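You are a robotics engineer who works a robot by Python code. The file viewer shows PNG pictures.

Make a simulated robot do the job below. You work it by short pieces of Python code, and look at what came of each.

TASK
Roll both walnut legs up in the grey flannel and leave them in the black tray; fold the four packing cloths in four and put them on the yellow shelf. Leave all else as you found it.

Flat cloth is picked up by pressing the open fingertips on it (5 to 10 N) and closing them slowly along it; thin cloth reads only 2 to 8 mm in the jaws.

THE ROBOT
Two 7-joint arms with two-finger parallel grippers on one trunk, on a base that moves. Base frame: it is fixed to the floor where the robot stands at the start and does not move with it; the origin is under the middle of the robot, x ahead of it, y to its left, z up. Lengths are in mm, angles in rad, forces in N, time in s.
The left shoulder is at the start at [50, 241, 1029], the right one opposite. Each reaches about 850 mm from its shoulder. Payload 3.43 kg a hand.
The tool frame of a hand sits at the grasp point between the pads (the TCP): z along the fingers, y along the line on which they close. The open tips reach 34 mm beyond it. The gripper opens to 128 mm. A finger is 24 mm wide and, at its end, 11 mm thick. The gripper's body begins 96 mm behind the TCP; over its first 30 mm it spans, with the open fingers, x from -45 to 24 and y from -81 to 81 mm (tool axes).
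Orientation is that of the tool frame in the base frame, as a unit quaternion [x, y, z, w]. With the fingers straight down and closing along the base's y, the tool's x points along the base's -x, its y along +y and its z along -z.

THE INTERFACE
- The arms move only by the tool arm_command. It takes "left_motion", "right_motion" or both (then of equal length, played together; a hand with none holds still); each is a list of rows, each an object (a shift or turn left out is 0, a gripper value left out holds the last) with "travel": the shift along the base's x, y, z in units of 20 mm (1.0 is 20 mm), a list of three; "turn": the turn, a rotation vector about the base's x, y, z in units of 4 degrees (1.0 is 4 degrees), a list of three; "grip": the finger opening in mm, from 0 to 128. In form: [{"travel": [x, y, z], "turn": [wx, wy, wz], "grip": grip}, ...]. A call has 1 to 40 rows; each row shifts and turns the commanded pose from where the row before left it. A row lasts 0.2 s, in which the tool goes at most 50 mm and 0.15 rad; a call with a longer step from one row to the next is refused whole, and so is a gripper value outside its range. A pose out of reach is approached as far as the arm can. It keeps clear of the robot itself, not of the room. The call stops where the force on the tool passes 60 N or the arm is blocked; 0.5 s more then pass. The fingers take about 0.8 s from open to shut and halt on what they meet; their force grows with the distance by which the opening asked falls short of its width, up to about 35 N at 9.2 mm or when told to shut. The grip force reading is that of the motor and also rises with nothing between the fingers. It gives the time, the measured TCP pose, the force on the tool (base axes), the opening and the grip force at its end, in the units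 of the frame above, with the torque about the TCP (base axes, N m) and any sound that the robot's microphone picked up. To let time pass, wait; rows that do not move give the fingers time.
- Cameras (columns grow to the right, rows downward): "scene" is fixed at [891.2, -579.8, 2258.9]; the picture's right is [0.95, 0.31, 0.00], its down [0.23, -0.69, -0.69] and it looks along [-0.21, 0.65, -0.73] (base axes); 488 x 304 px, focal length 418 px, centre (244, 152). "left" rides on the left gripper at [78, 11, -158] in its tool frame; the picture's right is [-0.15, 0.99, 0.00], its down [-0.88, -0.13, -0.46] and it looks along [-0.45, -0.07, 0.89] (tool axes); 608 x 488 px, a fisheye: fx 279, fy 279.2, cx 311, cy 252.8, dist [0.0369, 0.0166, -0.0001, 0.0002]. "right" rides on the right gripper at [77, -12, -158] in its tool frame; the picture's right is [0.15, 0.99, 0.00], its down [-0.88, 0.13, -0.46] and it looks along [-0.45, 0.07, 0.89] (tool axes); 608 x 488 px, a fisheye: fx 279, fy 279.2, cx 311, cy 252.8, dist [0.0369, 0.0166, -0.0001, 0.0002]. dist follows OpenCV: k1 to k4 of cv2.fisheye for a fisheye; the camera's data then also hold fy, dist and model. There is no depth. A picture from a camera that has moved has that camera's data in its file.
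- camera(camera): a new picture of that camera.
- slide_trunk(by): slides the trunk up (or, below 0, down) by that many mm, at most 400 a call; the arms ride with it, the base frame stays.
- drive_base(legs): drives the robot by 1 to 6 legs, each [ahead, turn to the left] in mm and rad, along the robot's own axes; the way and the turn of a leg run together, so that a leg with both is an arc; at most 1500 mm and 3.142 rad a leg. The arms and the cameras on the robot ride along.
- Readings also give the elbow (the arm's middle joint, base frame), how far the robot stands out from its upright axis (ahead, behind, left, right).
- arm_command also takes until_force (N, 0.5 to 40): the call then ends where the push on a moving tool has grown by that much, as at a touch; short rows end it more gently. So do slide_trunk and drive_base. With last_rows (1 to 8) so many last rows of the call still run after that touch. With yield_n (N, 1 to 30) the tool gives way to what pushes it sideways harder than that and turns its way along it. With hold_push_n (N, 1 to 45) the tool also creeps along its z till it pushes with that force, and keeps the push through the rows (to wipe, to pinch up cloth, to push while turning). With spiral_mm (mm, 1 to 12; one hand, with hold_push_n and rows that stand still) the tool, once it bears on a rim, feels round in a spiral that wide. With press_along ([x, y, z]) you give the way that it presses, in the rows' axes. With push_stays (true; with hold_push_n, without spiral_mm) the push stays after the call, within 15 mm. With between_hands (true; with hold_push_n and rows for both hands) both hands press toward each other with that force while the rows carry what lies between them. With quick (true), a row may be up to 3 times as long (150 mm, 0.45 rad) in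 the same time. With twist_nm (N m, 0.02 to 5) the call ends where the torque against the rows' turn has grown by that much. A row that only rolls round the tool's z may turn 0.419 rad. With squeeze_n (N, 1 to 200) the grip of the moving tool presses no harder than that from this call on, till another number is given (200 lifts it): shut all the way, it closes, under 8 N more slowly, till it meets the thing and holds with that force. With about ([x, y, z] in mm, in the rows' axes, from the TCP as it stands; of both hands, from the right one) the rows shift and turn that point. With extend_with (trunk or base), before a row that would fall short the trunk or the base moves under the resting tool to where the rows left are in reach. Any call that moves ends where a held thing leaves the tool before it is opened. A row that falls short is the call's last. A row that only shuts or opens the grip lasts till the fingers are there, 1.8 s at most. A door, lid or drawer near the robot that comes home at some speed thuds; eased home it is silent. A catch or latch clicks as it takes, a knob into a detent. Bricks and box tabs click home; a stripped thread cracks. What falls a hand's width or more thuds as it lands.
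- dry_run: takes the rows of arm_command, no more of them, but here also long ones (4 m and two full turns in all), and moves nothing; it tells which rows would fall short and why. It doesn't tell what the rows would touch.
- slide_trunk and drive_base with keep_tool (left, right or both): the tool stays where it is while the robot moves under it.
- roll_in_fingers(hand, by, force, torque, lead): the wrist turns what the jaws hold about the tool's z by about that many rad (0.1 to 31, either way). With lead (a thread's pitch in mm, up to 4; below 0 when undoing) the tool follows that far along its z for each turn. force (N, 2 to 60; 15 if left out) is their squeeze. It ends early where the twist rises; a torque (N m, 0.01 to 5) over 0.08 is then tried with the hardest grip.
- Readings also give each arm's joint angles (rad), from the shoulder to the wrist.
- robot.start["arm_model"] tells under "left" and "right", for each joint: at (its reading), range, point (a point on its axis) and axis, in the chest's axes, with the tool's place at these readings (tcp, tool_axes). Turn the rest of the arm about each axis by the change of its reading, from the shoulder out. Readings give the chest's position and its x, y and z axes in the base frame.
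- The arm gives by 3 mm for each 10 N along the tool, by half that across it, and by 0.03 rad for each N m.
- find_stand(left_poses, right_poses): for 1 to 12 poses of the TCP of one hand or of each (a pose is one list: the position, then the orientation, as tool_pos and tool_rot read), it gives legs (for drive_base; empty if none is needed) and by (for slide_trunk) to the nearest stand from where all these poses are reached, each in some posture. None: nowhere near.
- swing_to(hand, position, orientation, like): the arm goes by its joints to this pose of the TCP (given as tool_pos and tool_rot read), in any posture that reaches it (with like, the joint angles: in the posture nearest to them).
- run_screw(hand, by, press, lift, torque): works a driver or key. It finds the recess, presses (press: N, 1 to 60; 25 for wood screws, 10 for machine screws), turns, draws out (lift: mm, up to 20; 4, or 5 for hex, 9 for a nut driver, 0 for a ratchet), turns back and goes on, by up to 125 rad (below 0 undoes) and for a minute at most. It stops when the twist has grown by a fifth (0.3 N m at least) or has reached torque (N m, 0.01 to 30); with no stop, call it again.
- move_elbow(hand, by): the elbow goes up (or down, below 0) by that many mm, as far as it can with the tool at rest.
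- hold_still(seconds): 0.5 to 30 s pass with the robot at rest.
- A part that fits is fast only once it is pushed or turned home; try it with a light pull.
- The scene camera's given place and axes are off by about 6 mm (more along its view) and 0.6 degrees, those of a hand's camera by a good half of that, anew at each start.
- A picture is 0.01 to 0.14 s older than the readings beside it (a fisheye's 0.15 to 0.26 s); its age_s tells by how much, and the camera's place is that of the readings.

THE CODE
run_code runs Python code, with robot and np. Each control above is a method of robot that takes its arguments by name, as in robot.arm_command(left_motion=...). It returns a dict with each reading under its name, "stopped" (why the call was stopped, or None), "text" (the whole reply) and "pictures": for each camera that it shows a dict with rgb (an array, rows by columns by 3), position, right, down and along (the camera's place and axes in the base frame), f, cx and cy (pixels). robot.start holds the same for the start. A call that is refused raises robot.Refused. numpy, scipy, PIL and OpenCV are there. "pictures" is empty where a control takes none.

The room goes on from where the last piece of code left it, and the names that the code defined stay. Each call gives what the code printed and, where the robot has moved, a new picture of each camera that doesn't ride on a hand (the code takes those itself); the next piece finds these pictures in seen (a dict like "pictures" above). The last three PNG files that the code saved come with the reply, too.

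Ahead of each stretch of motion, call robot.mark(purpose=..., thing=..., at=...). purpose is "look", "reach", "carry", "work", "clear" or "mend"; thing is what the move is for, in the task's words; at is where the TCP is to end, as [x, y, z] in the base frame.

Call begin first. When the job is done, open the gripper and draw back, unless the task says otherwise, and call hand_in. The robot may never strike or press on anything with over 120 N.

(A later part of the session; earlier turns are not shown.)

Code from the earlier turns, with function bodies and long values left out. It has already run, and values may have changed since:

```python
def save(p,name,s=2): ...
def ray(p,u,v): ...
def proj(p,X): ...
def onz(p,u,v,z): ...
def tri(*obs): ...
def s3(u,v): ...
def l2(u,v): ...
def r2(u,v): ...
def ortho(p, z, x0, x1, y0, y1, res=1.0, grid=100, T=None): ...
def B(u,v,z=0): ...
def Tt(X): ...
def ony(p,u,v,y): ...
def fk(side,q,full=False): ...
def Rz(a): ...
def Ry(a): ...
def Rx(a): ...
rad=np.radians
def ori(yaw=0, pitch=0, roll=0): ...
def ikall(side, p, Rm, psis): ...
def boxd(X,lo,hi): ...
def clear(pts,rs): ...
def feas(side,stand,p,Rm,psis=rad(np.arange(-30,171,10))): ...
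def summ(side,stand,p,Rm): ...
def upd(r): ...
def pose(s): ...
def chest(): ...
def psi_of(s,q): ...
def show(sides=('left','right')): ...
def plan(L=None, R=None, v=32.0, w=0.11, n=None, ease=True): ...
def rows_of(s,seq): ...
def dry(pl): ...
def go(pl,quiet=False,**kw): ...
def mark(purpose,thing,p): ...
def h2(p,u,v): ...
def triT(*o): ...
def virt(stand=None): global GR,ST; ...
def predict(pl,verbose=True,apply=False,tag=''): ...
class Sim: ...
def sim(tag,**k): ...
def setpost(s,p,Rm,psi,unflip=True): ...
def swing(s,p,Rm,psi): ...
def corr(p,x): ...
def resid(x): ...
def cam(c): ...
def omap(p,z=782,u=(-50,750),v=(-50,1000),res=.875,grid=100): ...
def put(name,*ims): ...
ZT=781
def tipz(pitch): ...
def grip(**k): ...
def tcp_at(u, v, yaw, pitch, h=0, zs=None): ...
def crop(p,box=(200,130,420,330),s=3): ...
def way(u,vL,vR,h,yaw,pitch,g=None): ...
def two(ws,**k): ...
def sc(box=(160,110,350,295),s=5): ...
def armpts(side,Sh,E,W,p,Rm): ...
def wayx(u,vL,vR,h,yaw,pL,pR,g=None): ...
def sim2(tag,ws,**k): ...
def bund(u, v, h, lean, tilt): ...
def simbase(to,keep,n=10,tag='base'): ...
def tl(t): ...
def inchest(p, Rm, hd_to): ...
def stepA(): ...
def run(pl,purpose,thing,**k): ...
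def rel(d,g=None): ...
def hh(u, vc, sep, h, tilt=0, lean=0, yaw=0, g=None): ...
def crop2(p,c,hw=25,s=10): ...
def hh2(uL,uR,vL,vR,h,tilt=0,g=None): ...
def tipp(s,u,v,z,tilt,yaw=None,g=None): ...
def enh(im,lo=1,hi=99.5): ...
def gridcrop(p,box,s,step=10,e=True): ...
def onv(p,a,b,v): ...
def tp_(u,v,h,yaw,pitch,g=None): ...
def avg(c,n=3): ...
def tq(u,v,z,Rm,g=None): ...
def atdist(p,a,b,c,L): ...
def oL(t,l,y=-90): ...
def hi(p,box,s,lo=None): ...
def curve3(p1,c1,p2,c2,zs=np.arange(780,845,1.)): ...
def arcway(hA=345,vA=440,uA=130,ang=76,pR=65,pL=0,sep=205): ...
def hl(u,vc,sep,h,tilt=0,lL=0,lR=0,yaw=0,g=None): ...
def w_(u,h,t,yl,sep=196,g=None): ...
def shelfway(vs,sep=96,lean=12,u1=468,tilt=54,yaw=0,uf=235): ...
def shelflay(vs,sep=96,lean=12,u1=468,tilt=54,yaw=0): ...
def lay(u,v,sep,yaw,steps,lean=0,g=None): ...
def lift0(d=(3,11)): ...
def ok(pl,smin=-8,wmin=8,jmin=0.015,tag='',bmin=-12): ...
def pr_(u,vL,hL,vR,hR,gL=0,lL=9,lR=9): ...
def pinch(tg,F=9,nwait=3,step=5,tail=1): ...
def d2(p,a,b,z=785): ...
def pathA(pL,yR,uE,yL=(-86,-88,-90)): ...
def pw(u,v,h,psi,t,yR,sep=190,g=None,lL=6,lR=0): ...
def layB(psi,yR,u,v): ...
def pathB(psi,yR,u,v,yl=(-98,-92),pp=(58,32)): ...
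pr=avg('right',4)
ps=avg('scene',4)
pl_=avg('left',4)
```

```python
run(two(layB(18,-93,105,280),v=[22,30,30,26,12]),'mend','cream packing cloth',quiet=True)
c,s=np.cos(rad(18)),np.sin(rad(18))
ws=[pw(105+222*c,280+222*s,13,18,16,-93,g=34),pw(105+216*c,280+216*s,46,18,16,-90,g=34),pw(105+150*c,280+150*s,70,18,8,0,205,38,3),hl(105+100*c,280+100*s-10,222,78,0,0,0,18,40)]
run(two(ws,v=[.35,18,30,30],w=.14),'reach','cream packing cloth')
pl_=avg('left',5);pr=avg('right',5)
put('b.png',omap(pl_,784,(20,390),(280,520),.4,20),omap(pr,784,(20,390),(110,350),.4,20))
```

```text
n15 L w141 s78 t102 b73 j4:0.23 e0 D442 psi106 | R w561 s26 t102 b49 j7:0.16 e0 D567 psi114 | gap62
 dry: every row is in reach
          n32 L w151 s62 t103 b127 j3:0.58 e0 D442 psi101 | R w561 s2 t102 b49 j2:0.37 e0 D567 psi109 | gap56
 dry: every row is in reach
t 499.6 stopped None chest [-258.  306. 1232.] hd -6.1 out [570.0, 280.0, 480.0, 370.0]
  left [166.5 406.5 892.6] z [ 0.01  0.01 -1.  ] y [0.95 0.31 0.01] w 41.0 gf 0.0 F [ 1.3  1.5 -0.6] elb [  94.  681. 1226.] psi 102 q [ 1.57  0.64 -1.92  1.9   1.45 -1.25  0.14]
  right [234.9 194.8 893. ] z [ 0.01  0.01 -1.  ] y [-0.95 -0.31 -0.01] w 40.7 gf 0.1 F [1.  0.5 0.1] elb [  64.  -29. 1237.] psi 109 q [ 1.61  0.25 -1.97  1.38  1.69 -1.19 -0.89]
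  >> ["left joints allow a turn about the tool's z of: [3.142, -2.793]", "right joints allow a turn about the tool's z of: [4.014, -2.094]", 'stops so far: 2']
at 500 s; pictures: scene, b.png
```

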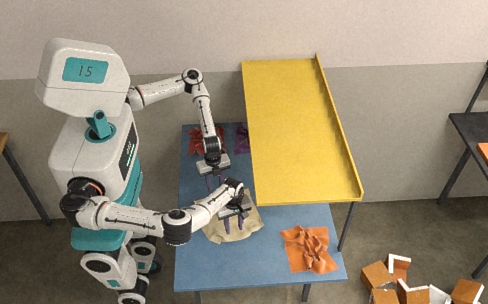

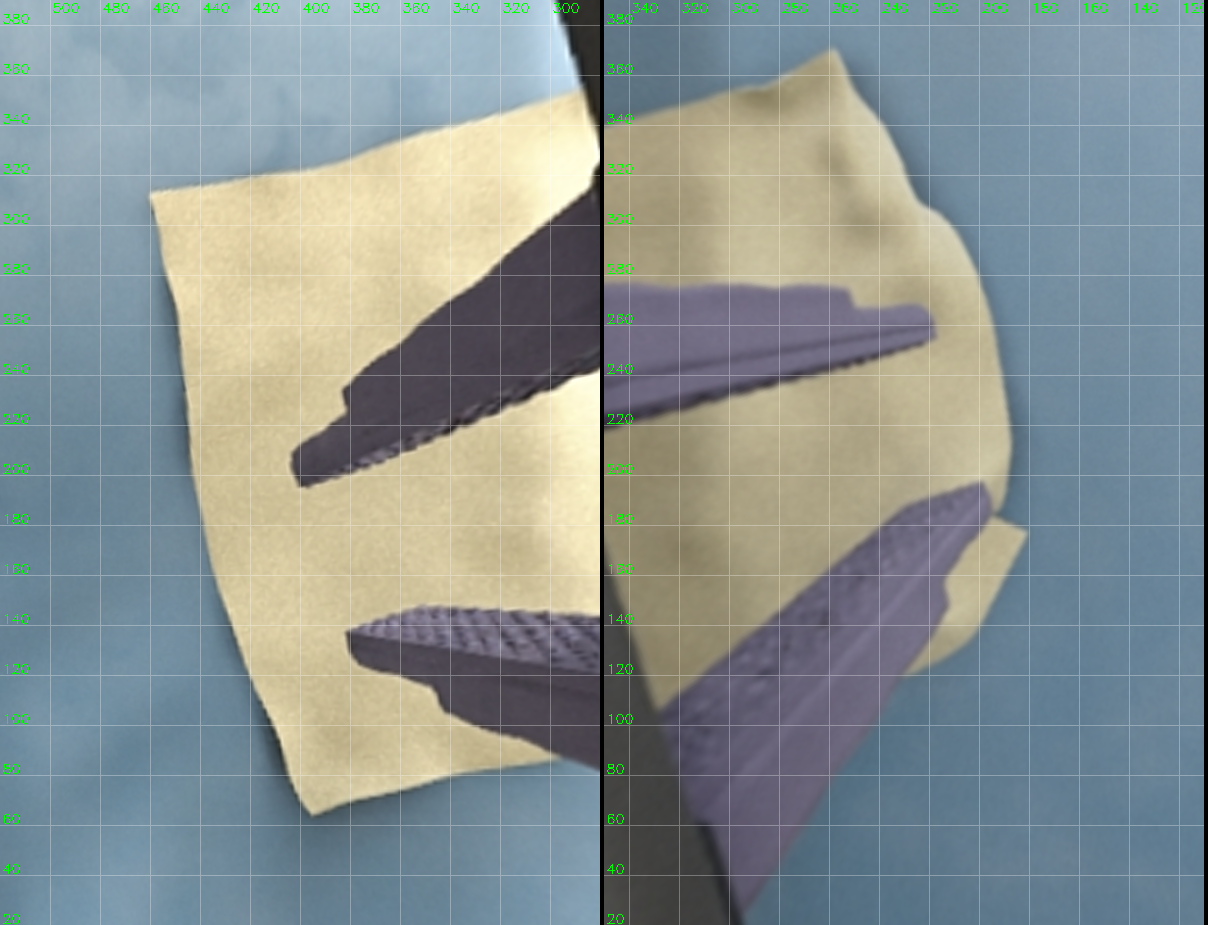

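```python
def pp(L,R,h,psi,lL=0,lR=0,g=None,t=0):
    T_=Rz(rad(psi))@Ry(-rad(t))@Rz(-rad(psi))
    return (tq(*L,ZT+h,T_@ori(-90+psi,lL),g),tq(*R,ZT+h,T_@ori(90+psi,lR),g))
ws=[pp((235,440),(150,250),70,-28,0,0,36),pp((295,428),(92,368),42,-73,-8,0,36),pp((303,427),(88,374),8,-75.4,-6,0,36)]
run(two(ws,v=[32,30,18],w=.125),'mend','cream packing cloth',quiet=True)
a,b=pp((303,427),(88,374),1,-75.4,-6,0)
pinch({'left':a[0],'right':b[0]})
put('a.png',crop(cam('left'),(200,130,440,300),3),crop(cam('right'),(200,130,440,300),3))
```

```text
n17 L w155 s7 t117 b109 j3:0.60 e0 D506 psi107 | R w450 s26 t119 b26 j2:0.20 e0 D491 psi109 | gap67
 dry: every row is in reach
t 511.2 stopped None chest [-259.  305. 1232.] hd -6.1 out [620.0, 280.0, 440.0, 300.0]
  left [299.8 425.3 816.5] z [ 0.1   0.03 -0.99] y [ 0.26 -0.97  0.  ] w 2.9 gf 4.9 F [ 0.  -1.2  8.8] elb [ 110.  631. 1184.] psi 106 q [ 1.43  0.46 -1.95  1.3   1.45 -1.08 -1.86]
  right [ 87.9 374.7 815.6] z [ 0.  0. -1.] y [-0.25  0.97  0.  ] w 2.9 gf 4.1 F [ 0.2 -2.7  9.1] elb [  71.  109. 1192.] psi 108 q [ 1.47 -0.2  -2.07  1.44  1.52 -1.08  1.32]
  >> ["left joints allow a turn about the tool's z of: [1.047, -4.887]", "right joints allow a turn about the tool's z of: [1.745, -4.189]", 'stops so far: 2']
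at 511 s; pictures: scene, a.png
```

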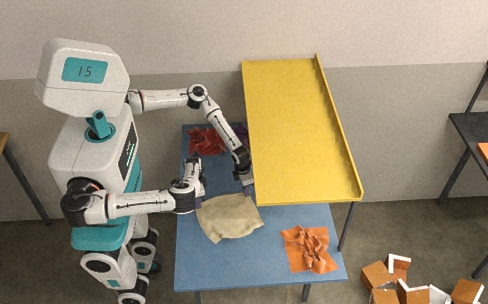

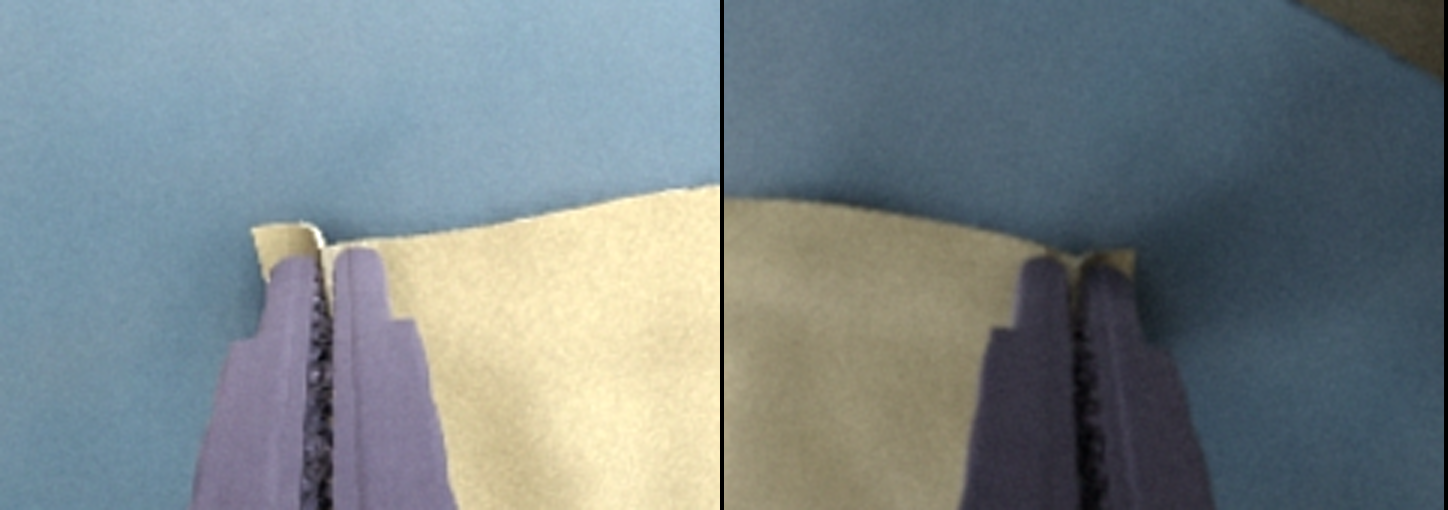

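```python
S=217
ws=lift0()+[hl(180,396,S,34,0,-4,0,-68),hl(152,378,S,105,2,0,2,-44),hl(165,350,S,200,12,4,4,-17),hl(212,335,S,262,26,5,5,0)]
run(two(ws,v=[3,7,20,32,34,30],w=.12),'mend','cream packing cloth')
upd(robot.hold_still(seconds=0.5))
pr=avg('right',4);ps=avg('scene',4);pl_=avg('left',4)
put('a.png',gridcrop(ps,(190,135,265,245),8))
put('b.png',crop(pl_,(170,100,420,330),3),crop(pr,(220,100,470,330),3))
```

```text
n17 L w78 s13 t112 b108 j4:0.24 e0 D509 psi98 | R w450 s79 t112 b26 j2:0.20 e0 D484 psi113 | gap86
 dry: every row is in reach
t 515.2 stopped None chest [-258.  306. 1232.] hd -6.1 out [490.0, 280.0, 540.0, 410.0]
  left [ 196.   446.8 1068.4] z [ 0.43 -0.09 -0.9 ] y [ 0.9  -0.    0.44] w 2.9 gf 4.9 F [ 0.6 -0.  -1.8] elb [  28.  761. 1290.] psi 97 q [ 1.89  0.95 -1.74  2.28  1.33 -1.38 -0.12]
  right [ 197.9  223.  1070.3] z [ 0.44  0.08 -0.89] y [-0.9   0.   -0.44] w 2.9 gf 4.6 F [-1.1  1.2 -2.3] elb [  15.  -76. 1357.] psi 114 q [ 2.04  0.42 -1.9   2.01  1.44 -1.15 -0.06]
  >> ["left joints allow a turn about the tool's z of: [2.793, -3.142]", "right joints allow a turn about the tool's z of: [3.142, -2.967]", 'stops so far: 2']
at 516 s; pictures: scene, a.png, b.png
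```

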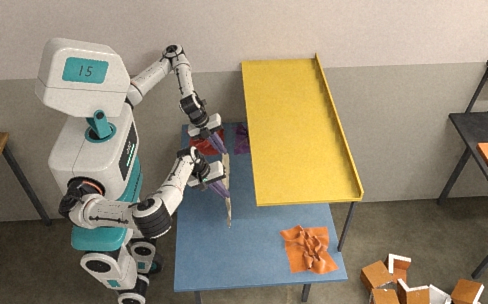

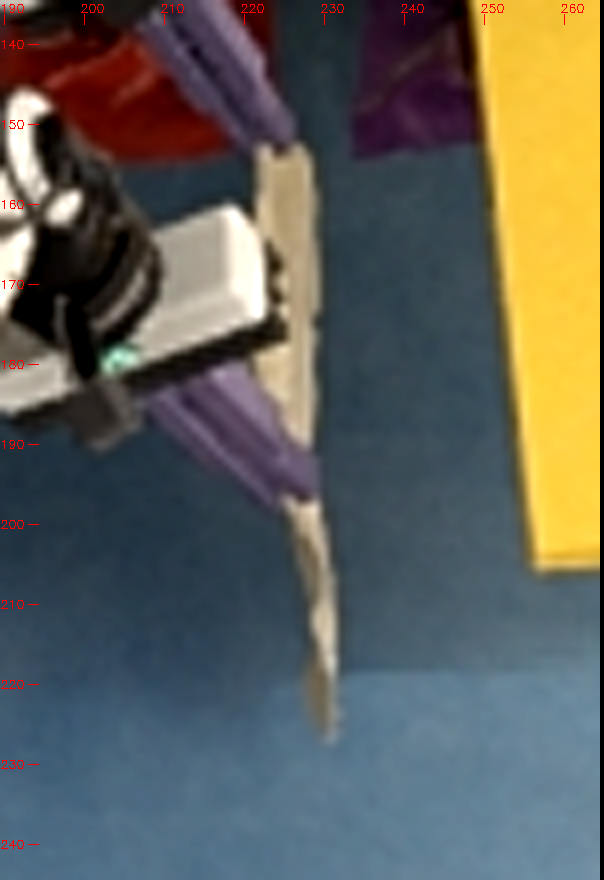

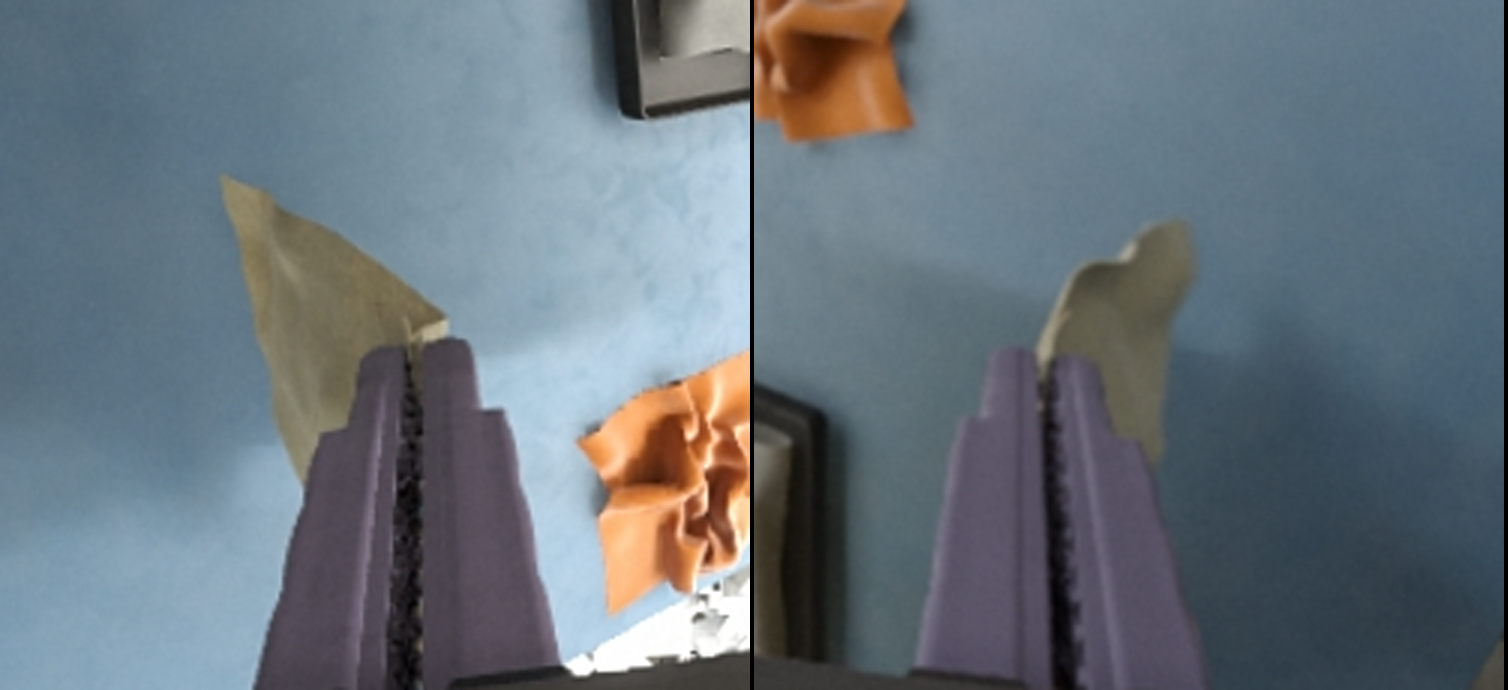

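```python
ws=[hl(290,335,S,226,42,5,5),hl(278,335,S,192,38,5,5),hl(198,335,S,112,22,4,4),hl(113,335,S,32,6,3,3),hl(82,335,S,8,0,2,2)]
run(two(ws,v=[26,18,30,30,16]),'mend','cream packing cloth',quiet=True)
ws=[hl(82,335,S,9,0,2,2,0,36),hl(85,335,S+2,40,0,1,1,0,36),hl(172,335,224,75,0,0,0,0,40)]
run(two(ws,v=[.4,18,30]),'reach','cream packing cloth')
pl_=avg('left',5);pr=avg('right',5)
put('b.png',omap(pl_,784,(20,330),(330,490),.3,20),omap(pr,784,(20,330),(180,340),.3,20))
```

```text
n16 L w86 s34 t119 b78 j4:0.26 e0 D329 psi102 | R w646 s34 t119 b87 j3:0.41 e0 D393 psi111 | gap132
 dry: every row is in reach
          n11 L w118 s82 t119 b78 j4:0.33 e0 D382 psi102 | R w640 s81 t119 b84 j3:0.42 e0 D450 psi111 | gap120
 dry: every row is in reach
t 524.1 stopped None chest [-258.  306. 1232.] hd -6.1 out [500.0, 280.0, 510.0, 360.0]
  left [172.3 447.  890.6] z [-0. -0. -1.] y [ 1.  0. -0.] w 40.0 gf 0.0 F [ 1.7  0.1 -1.6] elb [  74.  714. 1222.] psi 101 q [ 1.56  0.76 -1.9   1.92  1.44 -1.25 -0.29]
  right [172.3 222.2 890.2] z [-0.01  0.   -1.  ] y [-1.    0.    0.01] w 40.3 gf 0.0 F [ 0.2  0.1 -0.8] elb [  62.  -30. 1249.] psi 111 q [ 1.65  0.25 -2.01  1.61  1.64 -1.14 -0.34]
  >> ["left joints allow a turn about the tool's z of: [2.618, -3.316]", "right joints allow a turn about the tool's z of: [3.316, -2.618]", 'stops so far: 2']
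at 524 s; pictures: scene, b.png
```

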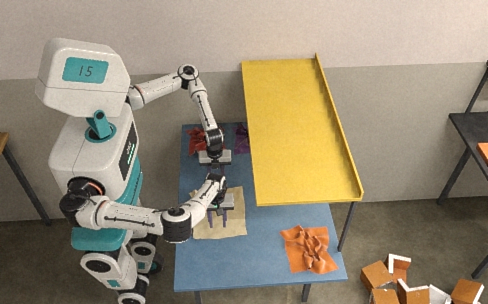

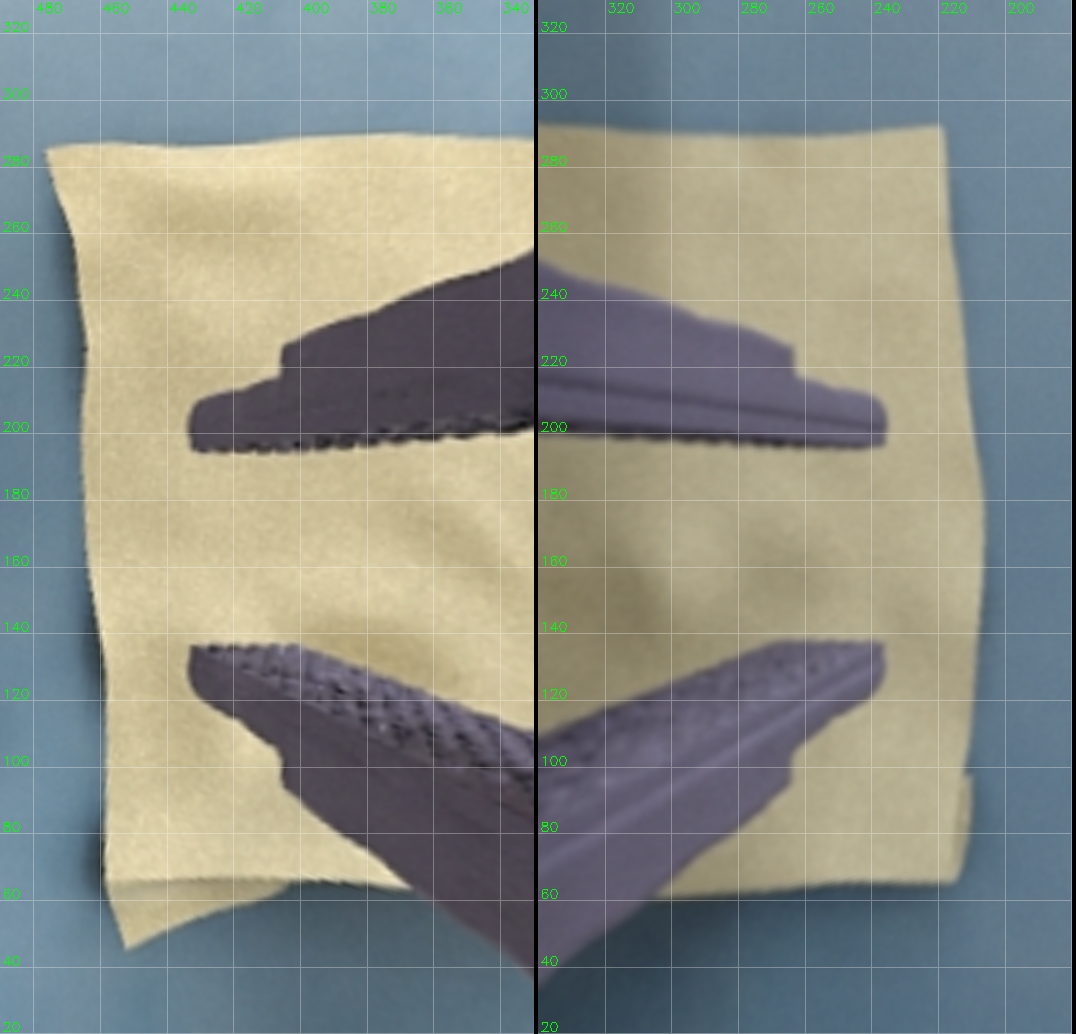

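```python
run(two([hl(152.5,334,220,8,0,0,0,1.3,40)],v=24),'reach','cream packing cloth',quiet=True)
a,b=hl(152.5,334,220,1,0,0,0,1.3)
pinch({'left':a[0],'right':b[0]})
def layF(u,v,sep,yaw,steps,g=None):return lay(u,v,sep,yaw,[(-d,h,t) for d,h,t in steps],g=g)
for u,v,t in((115,350,-12),(105,340,-18)):
  with Sim():
    ws=lift0()+[hl(150,334,218,70,0,0,0,-2),hl(132,342,218,146,-3,0,0,-24)]+layF(u,v,218,-45,[(0,140,-6),(4,112,-8),(58,60,t),(108,20,t),(126,11,t)])
    predict(two(ws,v=[3,7,26,28,22,14,22,20,10],w=.11),apply=True)
```

```text
n5 L w131 s84 t119 b135 j3:0.59 e0 D388 psi103 | R w639 s83 t119 b80 j3:0.47 e0 D456 psi111 | gap116
 dry: every row is in reach
t 529.5 stopped None chest [-260.  306. 1232.] hd -6.1 out [490.0, 280.0, 500.0, 350.0]
  left [149.2 443.4 815.6] z [-0.  0. -1.] y [ 1.    0.02 -0.  ] w 2.5 gf 35.0 F [-1.1  0.   7.9] elb [  78.  702. 1185.] psi 103 q [ 1.41  0.71 -1.98  1.88  1.28 -1.13 -0.18]
  right [155.2 224.8 815.7] z [ 0. -0. -1.] y [-1.   -0.02 -0.  ] w 1.4 gf 34.9 F [-0.6 -1.6  8.7] elb [  66.  -16. 1206.] psi 111 q [ 1.52  0.2  -2.1   1.57  1.51 -1.03 -0.3 ]
  >> ["left joints allow a turn about the tool's z of: [2.793, -3.316]", "right joints allow a turn about the tool's z of: [3.316, -2.618]", 'stops so far: 2']
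          n24 L w130 s-6 t107 b51 j2:0.40 e0 D587 psi102 | R w573 s107 t107 b70 j3:0.47 e0 D460 psi110 | gap112
          n24 L w130 s-6 t98 b17 j2:0.17 e0 D610 psi103 | R w582 s104 t98 b61 j4:0.42 e0 D460 psi108 | gap112
at 530 s; pictures: scene
```

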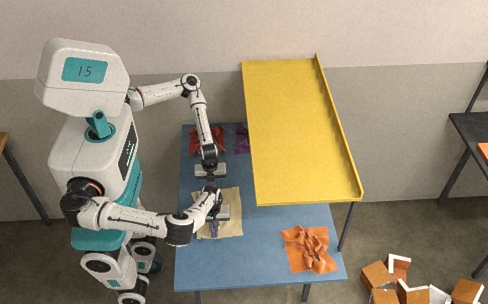

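```python
put('a.png',crop(avg('left'),(180,130,460,300),3),crop(avg('right'),(180,130,460,300),3))
def fold1(u,v,t,yaw=-45,S=218):
    return lift0()+[hl(150,334,S,70,0,0,0,-2),hl((150+u)/2,(334+v)/2,S,146,-2,0,0,yaw*.55)]+layF(u,v,S,yaw,[(0,140,t*.5),(4,112,t*.7),(58,60,t),(108,20,t),(126,11,t)])
for u,v,t in((105,355,-5),(100,355,-8)):
    predict(two(fold1(u,v,t),v=[3,7,26,28,22,14,22,20,10],w=.11))
```

```text
n24 L w129 s16 t112 b77 j4:0.53 e0 D546 psi102 | R w562 s107 t112 b50 j3:0.41 e0 D460 psi114 | gap112
          n24 L w128 s13 t112 b71 j4:0.53 e0 D555 psi102 | R w564 s107 t112 b50 j4:0.43 e0 D460 psi112 | gap112
at 530 s; pictures: a.png
```

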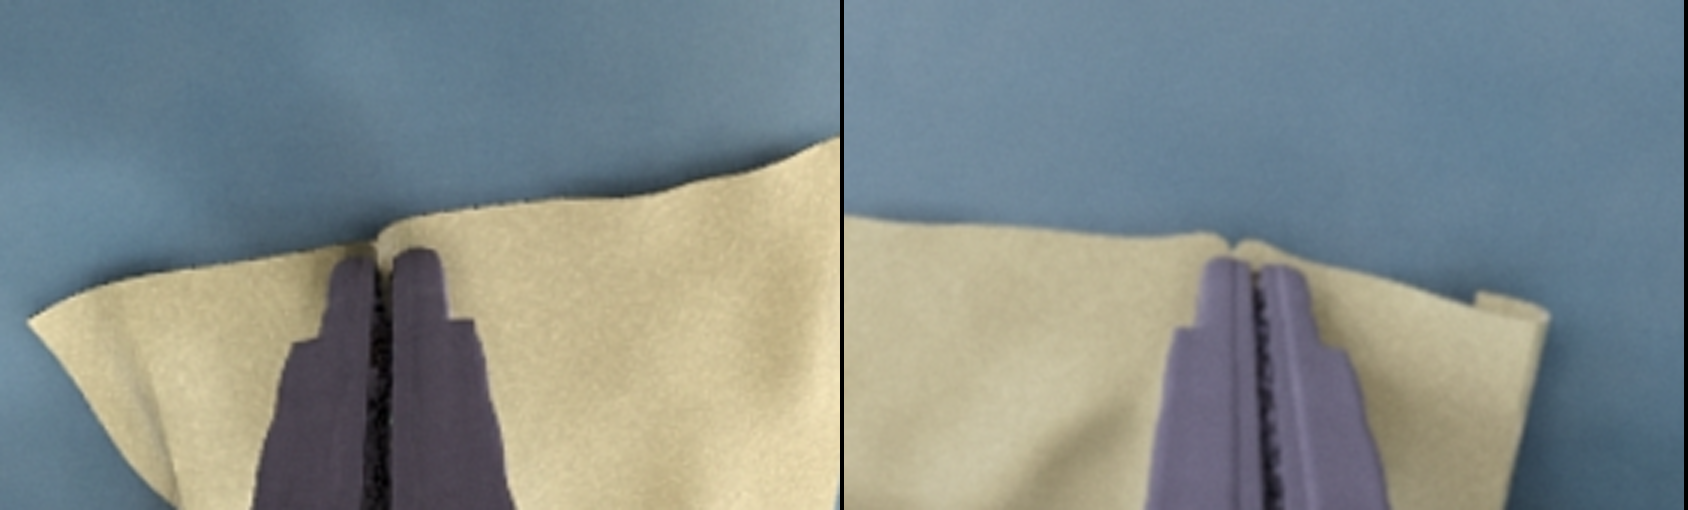

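```python
ws=lift0()+[hl(151,334,218,50,0,0,0,0)]
run(two(ws,v=[3,7,18]),'work','cream packing cloth')
put('a.png',crop(avg('left'),(180,130,460,300),3),crop(avg('right'),(180,130,460,300),3))
```

```text
n6 L w133 s106 t112 b134 j4:0.55 e0 D392 psi102 | R w638 s106 t112 b79 j3:0.47 e0 D460 psi111 | gap113
 dry: every row is in reach
t 531.2 stopped None chest [-258.  306. 1232.] hd -6.1 out [480.0, 280.0, 510.0, 360.0]
  left [152.1 444.5 861. ] z [ 0.  0. -1.] y [1.   0.01 0.  ] w 2.5 gf 35.0 F [ 1.5 -0.9 -2.2] elb [  74.  713. 1207.] psi 101 q [ 1.49  0.75 -1.93  1.96  1.35 -1.22 -0.2 ]
  right [150.2 224.5 860.6] z [-0.  0. -1.] y [-1.  0.  0.] w 1.4 gf 35.1 F [ 0.1  0.1 -2.7] elb [  64.  -29. 1232.] psi 110 q [ 1.6   0.25 -2.04  1.67  1.56 -1.1  -0.26]
  >> ["left joints allow a turn about the tool's z of: [2.793, -3.316]", "right joints allow a turn about the tool's z of: [3.142, -2.618]", 'stops so far: 2']
at 531 s; pictures: scene, a.png
```

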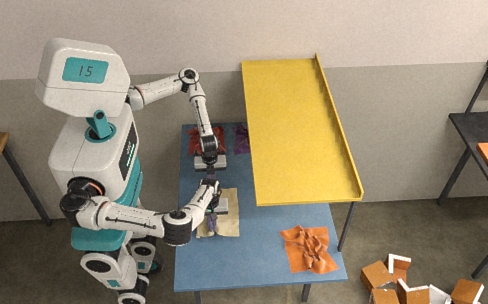

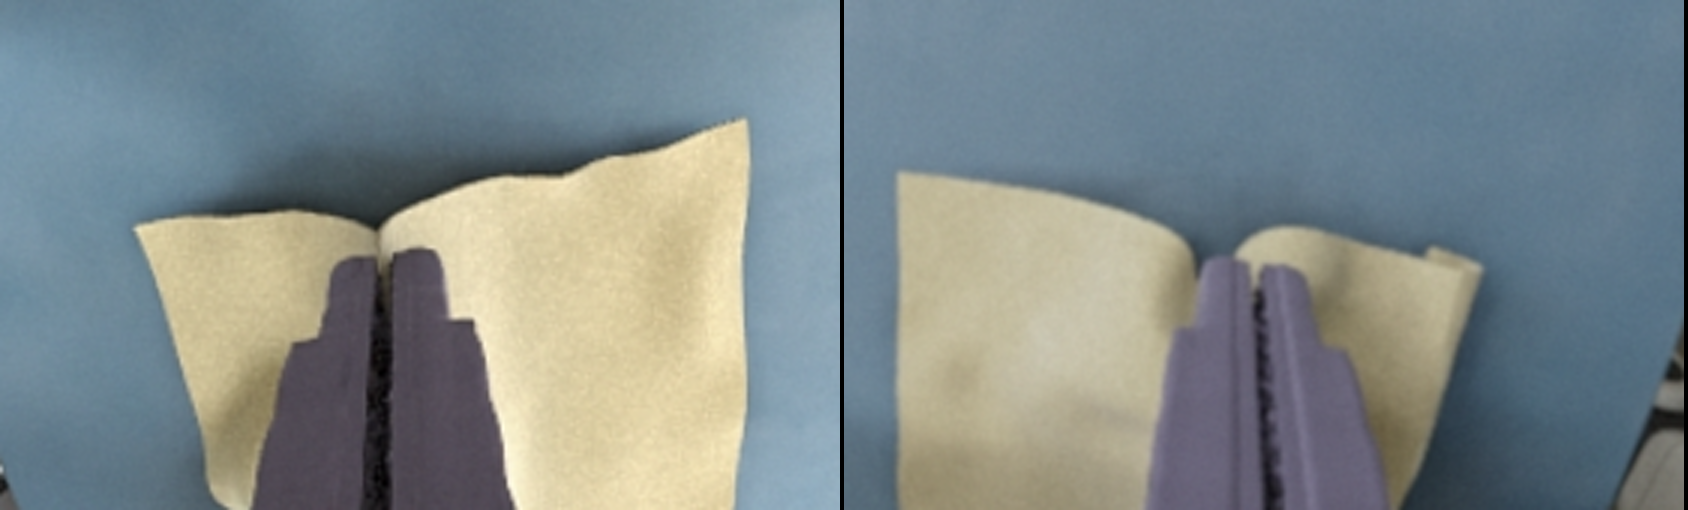

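```python
run(two([hl(145,336,218,100,0,0,0,-6),hl(128,344,218,160,-2,0,0,-25)],v=[24,26]),'work','cream packing cloth')
upd(robot.hold_still(seconds=0.6))
pl_=avg('left');pr=avg('right');ps=avg('scene',4)
put('a.png',gridcrop(pl_,(250,130,370,260),6),gridcrop(pr,(260,130,380,260),6))
put('b.png',gridcrop(ps,(175,150,245,245),10))
```

```text
n7 L w125 s61 t168 b139 j4:0.51 e0 D380 psi99 | R w605 s107 t167 b86 j3:0.53 e0 D435 psi110 | gap112
 dry: every row is in reach
t 533.0 stopped None chest [-258.  306. 1232.] hd -6.1 out [490.0, 280.0, 510.0, 370.0]
  left [175.4 441.7 974.8] z [-0.03  0.01 -1.  ] y [ 0.9  -0.43 -0.03] w 2.5 gf 34.7 F [ 0.7 -2.3 -0.6] elb [  73.  715. 1259.] psi 99 q [ 1.7   0.76 -1.8   1.93  1.64 -1.43 -0.76]
  right [ 82.9 244.3 974.7] z [-0.03  0.01 -1.  ] y [-0.91  0.42  0.03] w 1.4 gf 35.2 F [ 1.1 -0.5 -1.5] elb [  51.  -41. 1303.] psi 110 q [ 1.83  0.29 -1.9   1.96  1.75 -1.24  0.35]
  >> ["left joints allow a turn about the tool's z of: [2.094, -3.665]", "right joints allow a turn about the tool's z of: [3.316, -3.316]", 'stops so far: 2']
at 534 s; pictures: scene, a.png, b.png
```

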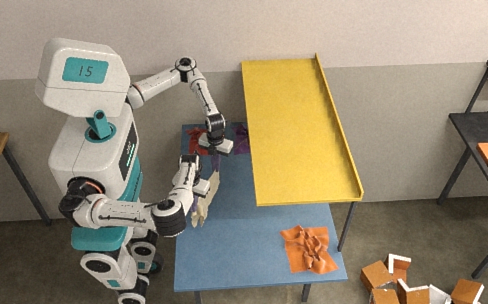

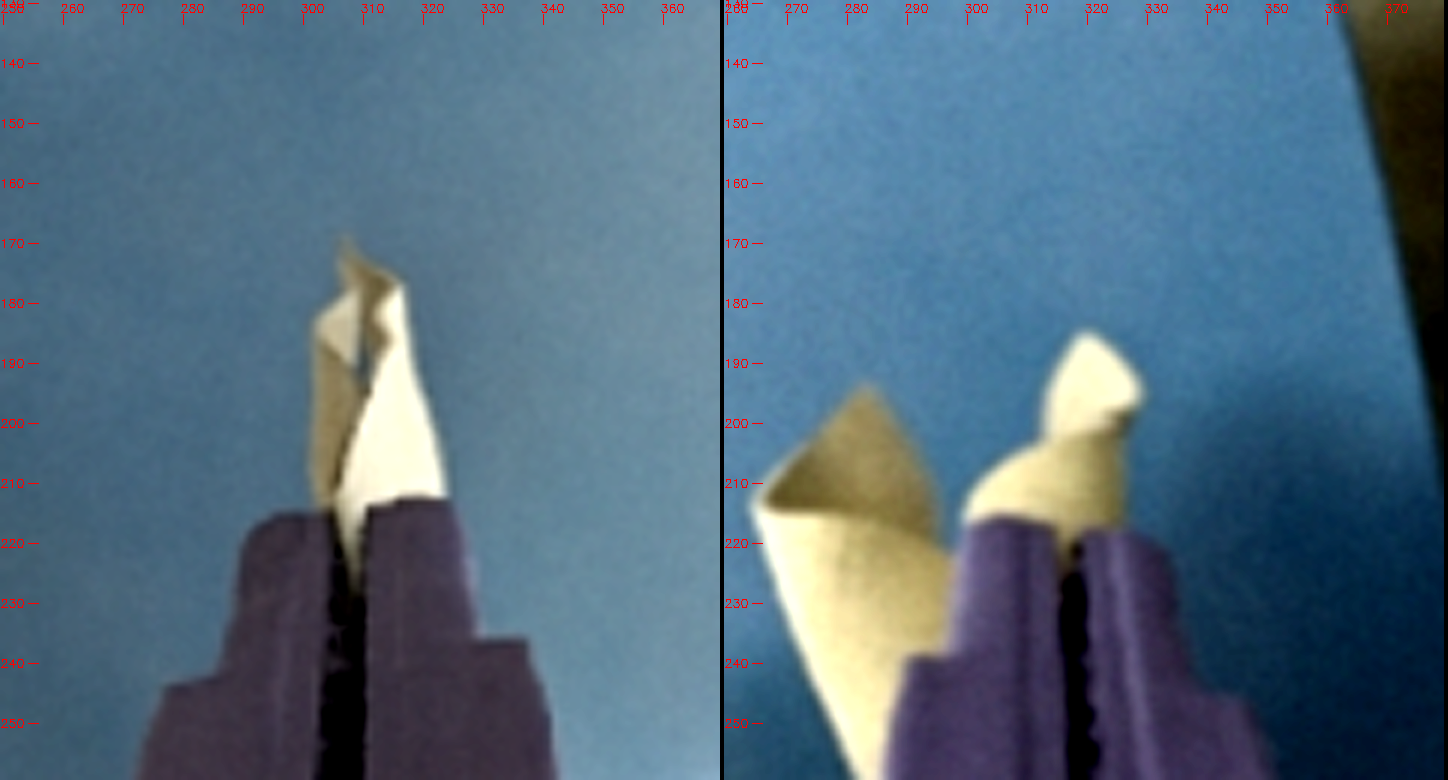

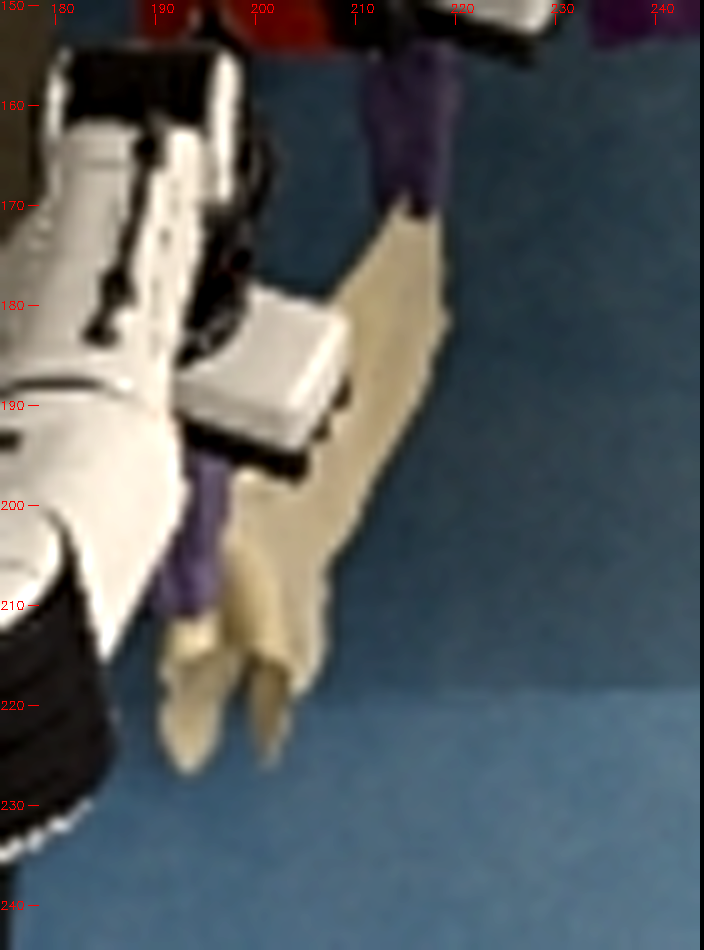

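```python
ws=layF(103,355,218,-45,[(0,146,-3),(4,116,-4),(60,62,-6),(112,20,-6),(130,12,-6)])
run(two(ws,v=[24,14,22,20,10],w=.11),'work','cream packing cloth',quiet=True)
ws=layF(103,355,218,-45,[(130,13,-6),(132,46,-4)],g=24)+[hl(175,290,172,80,0,4,4,-15,44),hl(152,308,125,72,0,8,8,46,44)]
run(two(ws,v=[.6,16,28,28],w=.125),'reach','cream packing cloth')
pl_=avg('left',5);pr=avg('right',5)
put('b.png',omap(pl_,787,(0,320),(140,470),.4,20),omap(pr,787,(0,320),(140,470),.4,20))
```

```text
n16 L w133 s13 t116 b74 j2:0.58 e0 D551 psi101 | R w562 s131 t116 b47 j3:0.42 e0 D422 psi113 | gap111
 dry: every row is in reach
          n18 L w163 s-12 t117 b74 j4:0.38 e0 D550 psi95 | R w583 s31 t117 b72 j3:0.42 e0 D504 psi106 | gap73
  NOT RUN
Traceback (most recent call last):
  File "code185", line 4, in <module>
    run(two(ws,v=[.6,16,28,28],w=.125),'reach','cream packing cloth')
    ~~~^^^^^^^^^^^^^^^^^^^^^^^^^^^^^^^^^^^^^^^^^^^^^^^^^^^^^^^^^^^^^^
  File "code56", line 13, in run
    if not ok(pl,**kw):raise SystemExit('plan refused')
                       ^^^^^^^^^^^^^^^^^^^^^^^^^^^^^^^^
SystemExit: plan refused
at 539 s; pictures: scene
```

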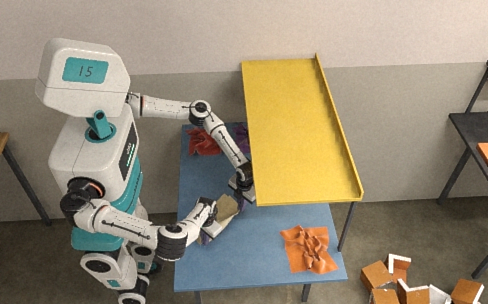

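```python
ws=layF(103,355,218,-45,[(130,13,-5),(131,42,6)],g=24)+[hl(170,292,168,72,4,2,4,-13,44),hl(152,308,125,72,0,8,8,46,44)]
run(two(ws,v=[.6,16,28,28],w=.125),'reach','cream packing cloth')
pl_=avg('left',5);pr=avg('right',5)
put('b.png',omap(pl_,787,(0,320),(140,470),.4,20),omap(pr,787,(0,320),(140,470),.4,20))
```

```text
n18 L w165 s16 t118 b75 j4:0.38 e0 D548 psi93 | R w583 s31 t118 b71 j3:0.38 e0 D504 psi108 | gap73
 dry: every row is in reach
t 543.1 stopped None chest [-258.  306. 1232.] hd -6.1 out [570.0, 280.0, 460.0, 330.0]
  left [103.6 354.  886.2] z [ 0.1  -0.1  -0.99] y [ 0.7   0.72 -0.  ] w 44.3 gf 0.0 F [ 0.2  0.  -1.3] elb [  95.  671. 1187.] psi 93 q [ 1.42  0.6  -1.82  2.14  1.16 -1.28  0.95]
  right [200.5 262.2 887.2] z [-0.1   0.09 -0.99] y [-0.7  -0.72  0.01] w 44.6 gf 0.1 F [-0.6 -0.6 -1.3] elb [  72.    4. 1225.] psi 107 q [ 1.57  0.14 -1.94  1.33  1.81 -1.18 -1.36]
  >> ["left joints allow a turn about the tool's z of: [4.189, -2.618]", "right joints allow a turn about the tool's z of: [4.712, -1.571]", 'stops so far: 2']
at 543 s; pictures: scene, b.png
```

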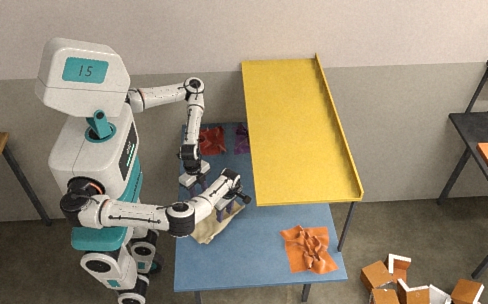

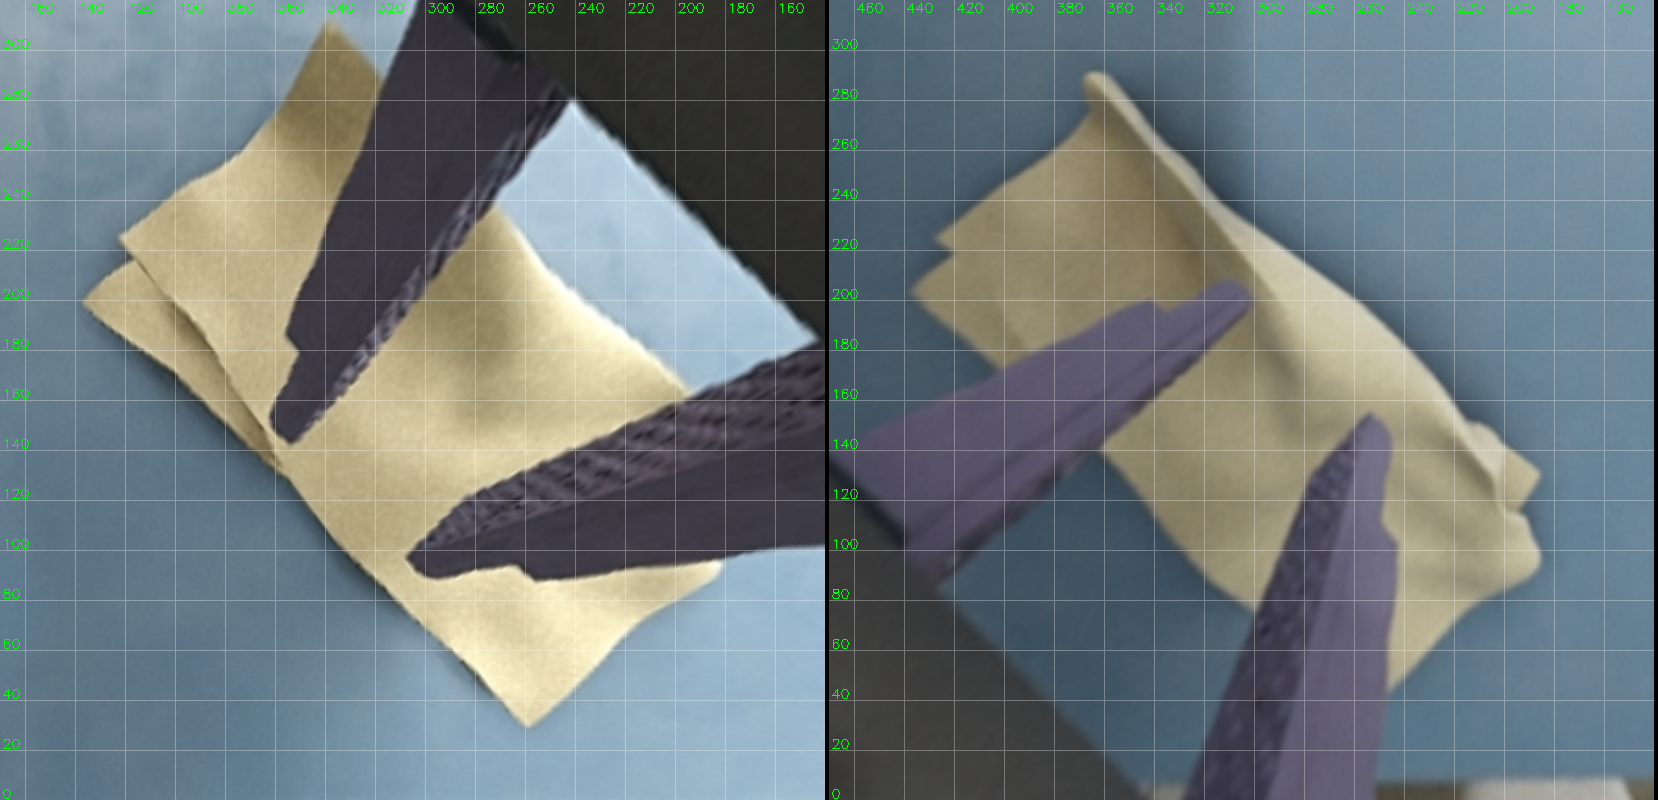

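```python
ws=[pp((170,390),(130,235),75,-10,4,4,36),pp((228,393),(64,249),42,-46,0,0,36),pp((229,393),(63,249),11,-46,0,0,36)]
run(two(ws,v=[32,30,18],w=.125),'mend','cream packing cloth',quiet=True)
a,b=pp((229,393),(63,249),3,-46,0,0)
pinch({'left':a[0],'right':b[0]},F=7)
a1,a2=crop(cam('left'),(200,130,440,300),3),crop(cam('right'),(200,130,440,300),3)
put('a.png',a1,a2)
```

```text
n17 L w153 s35 t122 b91 j4:0.38 e0 D470 psi103 | R w584 s34 t122 b71 j3:0.37 e0 D500 psi116 | gap72
 dry: every row is in reach
t 556.7 stopped None chest [-259.  306. 1232.] hd -6.1 out [560.0, 280.0, 440.0, 330.0]
  left [228.4 392.7 816.8] z [ 0.01  0.   -1.  ] y [ 0.69 -0.72  0.  ] w 0.0 gf 27.3 F [1.9 1.  5.1] elb [ 107.  637. 1177.] psi 102 q [ 1.4   0.48 -1.91  1.51  1.43 -1.15 -1.19]
  right [ 63.1 250.  816.7] z [-0.  0. -1.] y [-0.7   0.72  0.  ] w 1.8 gf 35.1 F [-0.9  0.1 10.4] elb [  72.    7. 1230.] psi 116 q [ 1.6   0.12 -2.22  1.86  1.4  -0.95  0.91]
  >> ["left joints allow a turn about the tool's z of: [1.745, -4.189]", "right joints allow a turn about the tool's z of: [2.967, -3.84]", 'stops so far: 2']
at 557 s; pictures: scene, a.png
```

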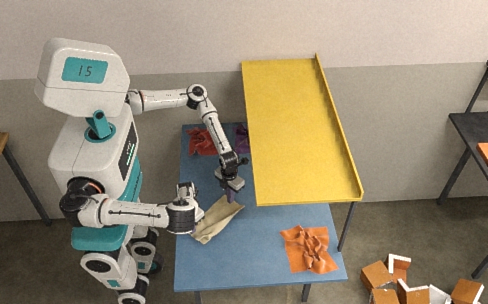

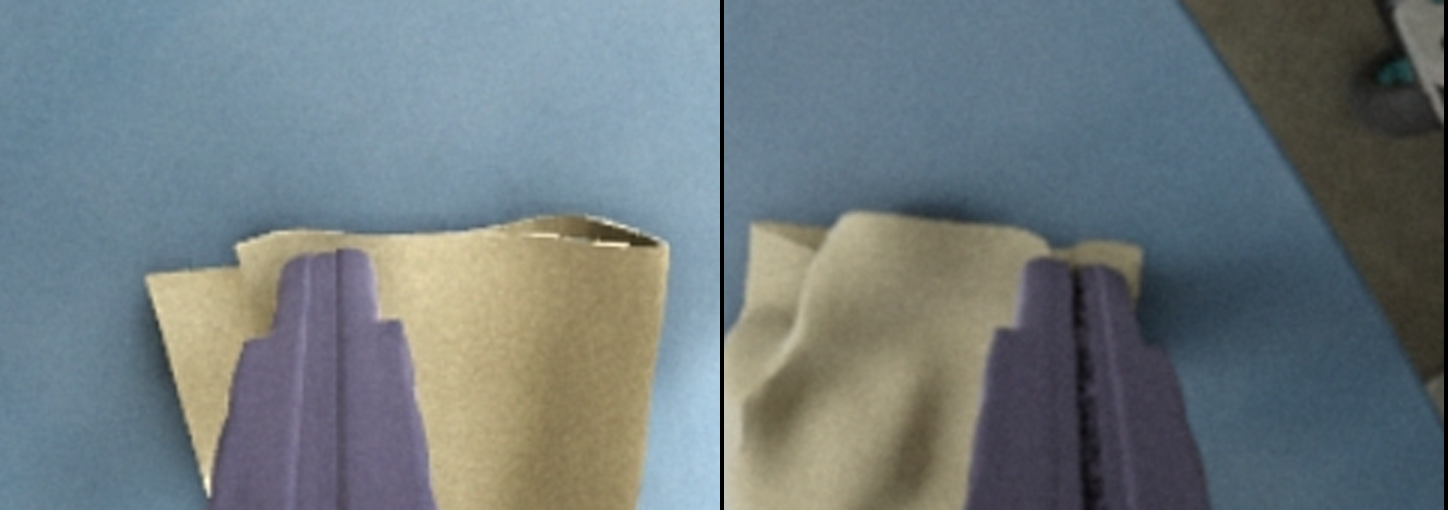

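```python
p,Rm=pose('left')
t=pp((233,388),(63,249),10,-46)[0]
run(plan(L=[(p+[0,0,12],Rm,0),(t[0]+[0,0,8],Rm,46),(t[0],Rm,46)],v=[8,2,8]),'mend','cream packing cloth',quiet=True)
pinch({'left':t[0]-[0,0,7]},F=11)
put('a.png',crop(cam('left'),(200,130,440,300),3))
```

```text
n8 L w205 s48 t117 b109 j3:0.66 e0 D475 psi102 | gap113
 dry: every row is in reach
t 568.0 stopped None chest [-260.  306. 1232.] hd -6.1 out [560.0, 280.0, 430.0, 330.0]
  left [234.8 386.  816.6] z [ 0.  0. -1.] y [ 0.69 -0.72  0.  ] w 4.3 gf 4.5 F [ 0.3 -0.5 10.6] elb [ 108.  630. 1173.] psi 101 q [ 1.38  0.46 -1.88  1.46  1.43 -1.16 -1.21]
  >> ["left joints allow a turn about the tool's z of: [1.745, -4.189]", 'stops so far: 2']
at 568 s; pictures: scene, a.png
```

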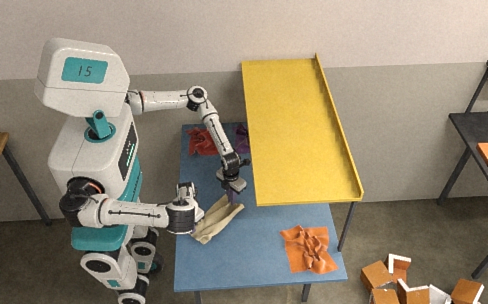

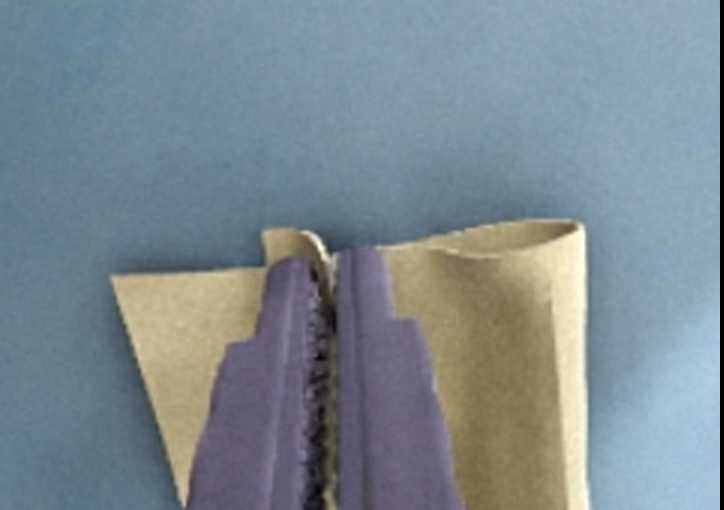

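```python
S=215
ws=lift0()+[hl(149,319,S+2,40,0,0,0,-48),hl(146,325,S,115,3,2,2,-32),hl(168,332,S,205,13,4,4,-13),hl(212,335,S,262,26,5,5,0)]
run(two(ws,v=[3,7,20,32,34,30],w=.12),'mend','cream packing cloth')
upd(robot.hold_still(seconds=0.5))
pr=avg('right',4);ps=avg('scene',4);pl_=avg('left',4)
put('a.png',gridcrop(ps,(190,135,265,245),8))
put('b.png',crop(pl_,(170,100,420,330),3),crop(pr,(220,100,470,330),3))
```

```text
n14 L w85 s35 t113 b108 j4:0.24 e0 D481 psi95 | R w584 s79 t114 b70 j3:0.35 e0 D396 psi118 | gap114
 dry: every row is in reach
t 571.5 stopped None chest [-258.  306. 1232.] hd -6.1 out [490.0, 280.0, 540.0, 410.0]
  left [ 195.9  446.9 1066.7] z [ 0.43 -0.08 -0.9 ] y [0.9  0.   0.44] w 2.5 gf 35.5 F [ 1.3  0.5 -1.2] elb [  31.  760. 1281.] psi 95 q [ 1.83  0.96 -1.68  2.28  1.31 -1.41 -0.12]
  right [ 197.4  223.5 1072.6] z [ 0.44  0.08 -0.89] y [-0.9   0.   -0.44] w 1.4 gf 35.2 F [ 0.4  0.3 -2.2] elb [   9.  -70. 1375.] psi 118 q [ 2.11  0.4  -1.96  2.01  1.49 -1.09 -0.06]
  >> ["left joints allow a turn about the tool's z of: [2.793, -3.142]", "right joints allow a turn about the tool's z of: [3.142, -2.793]", 'stops so far: 2']
at 572 s; pictures: scene, a.png, b.png
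```

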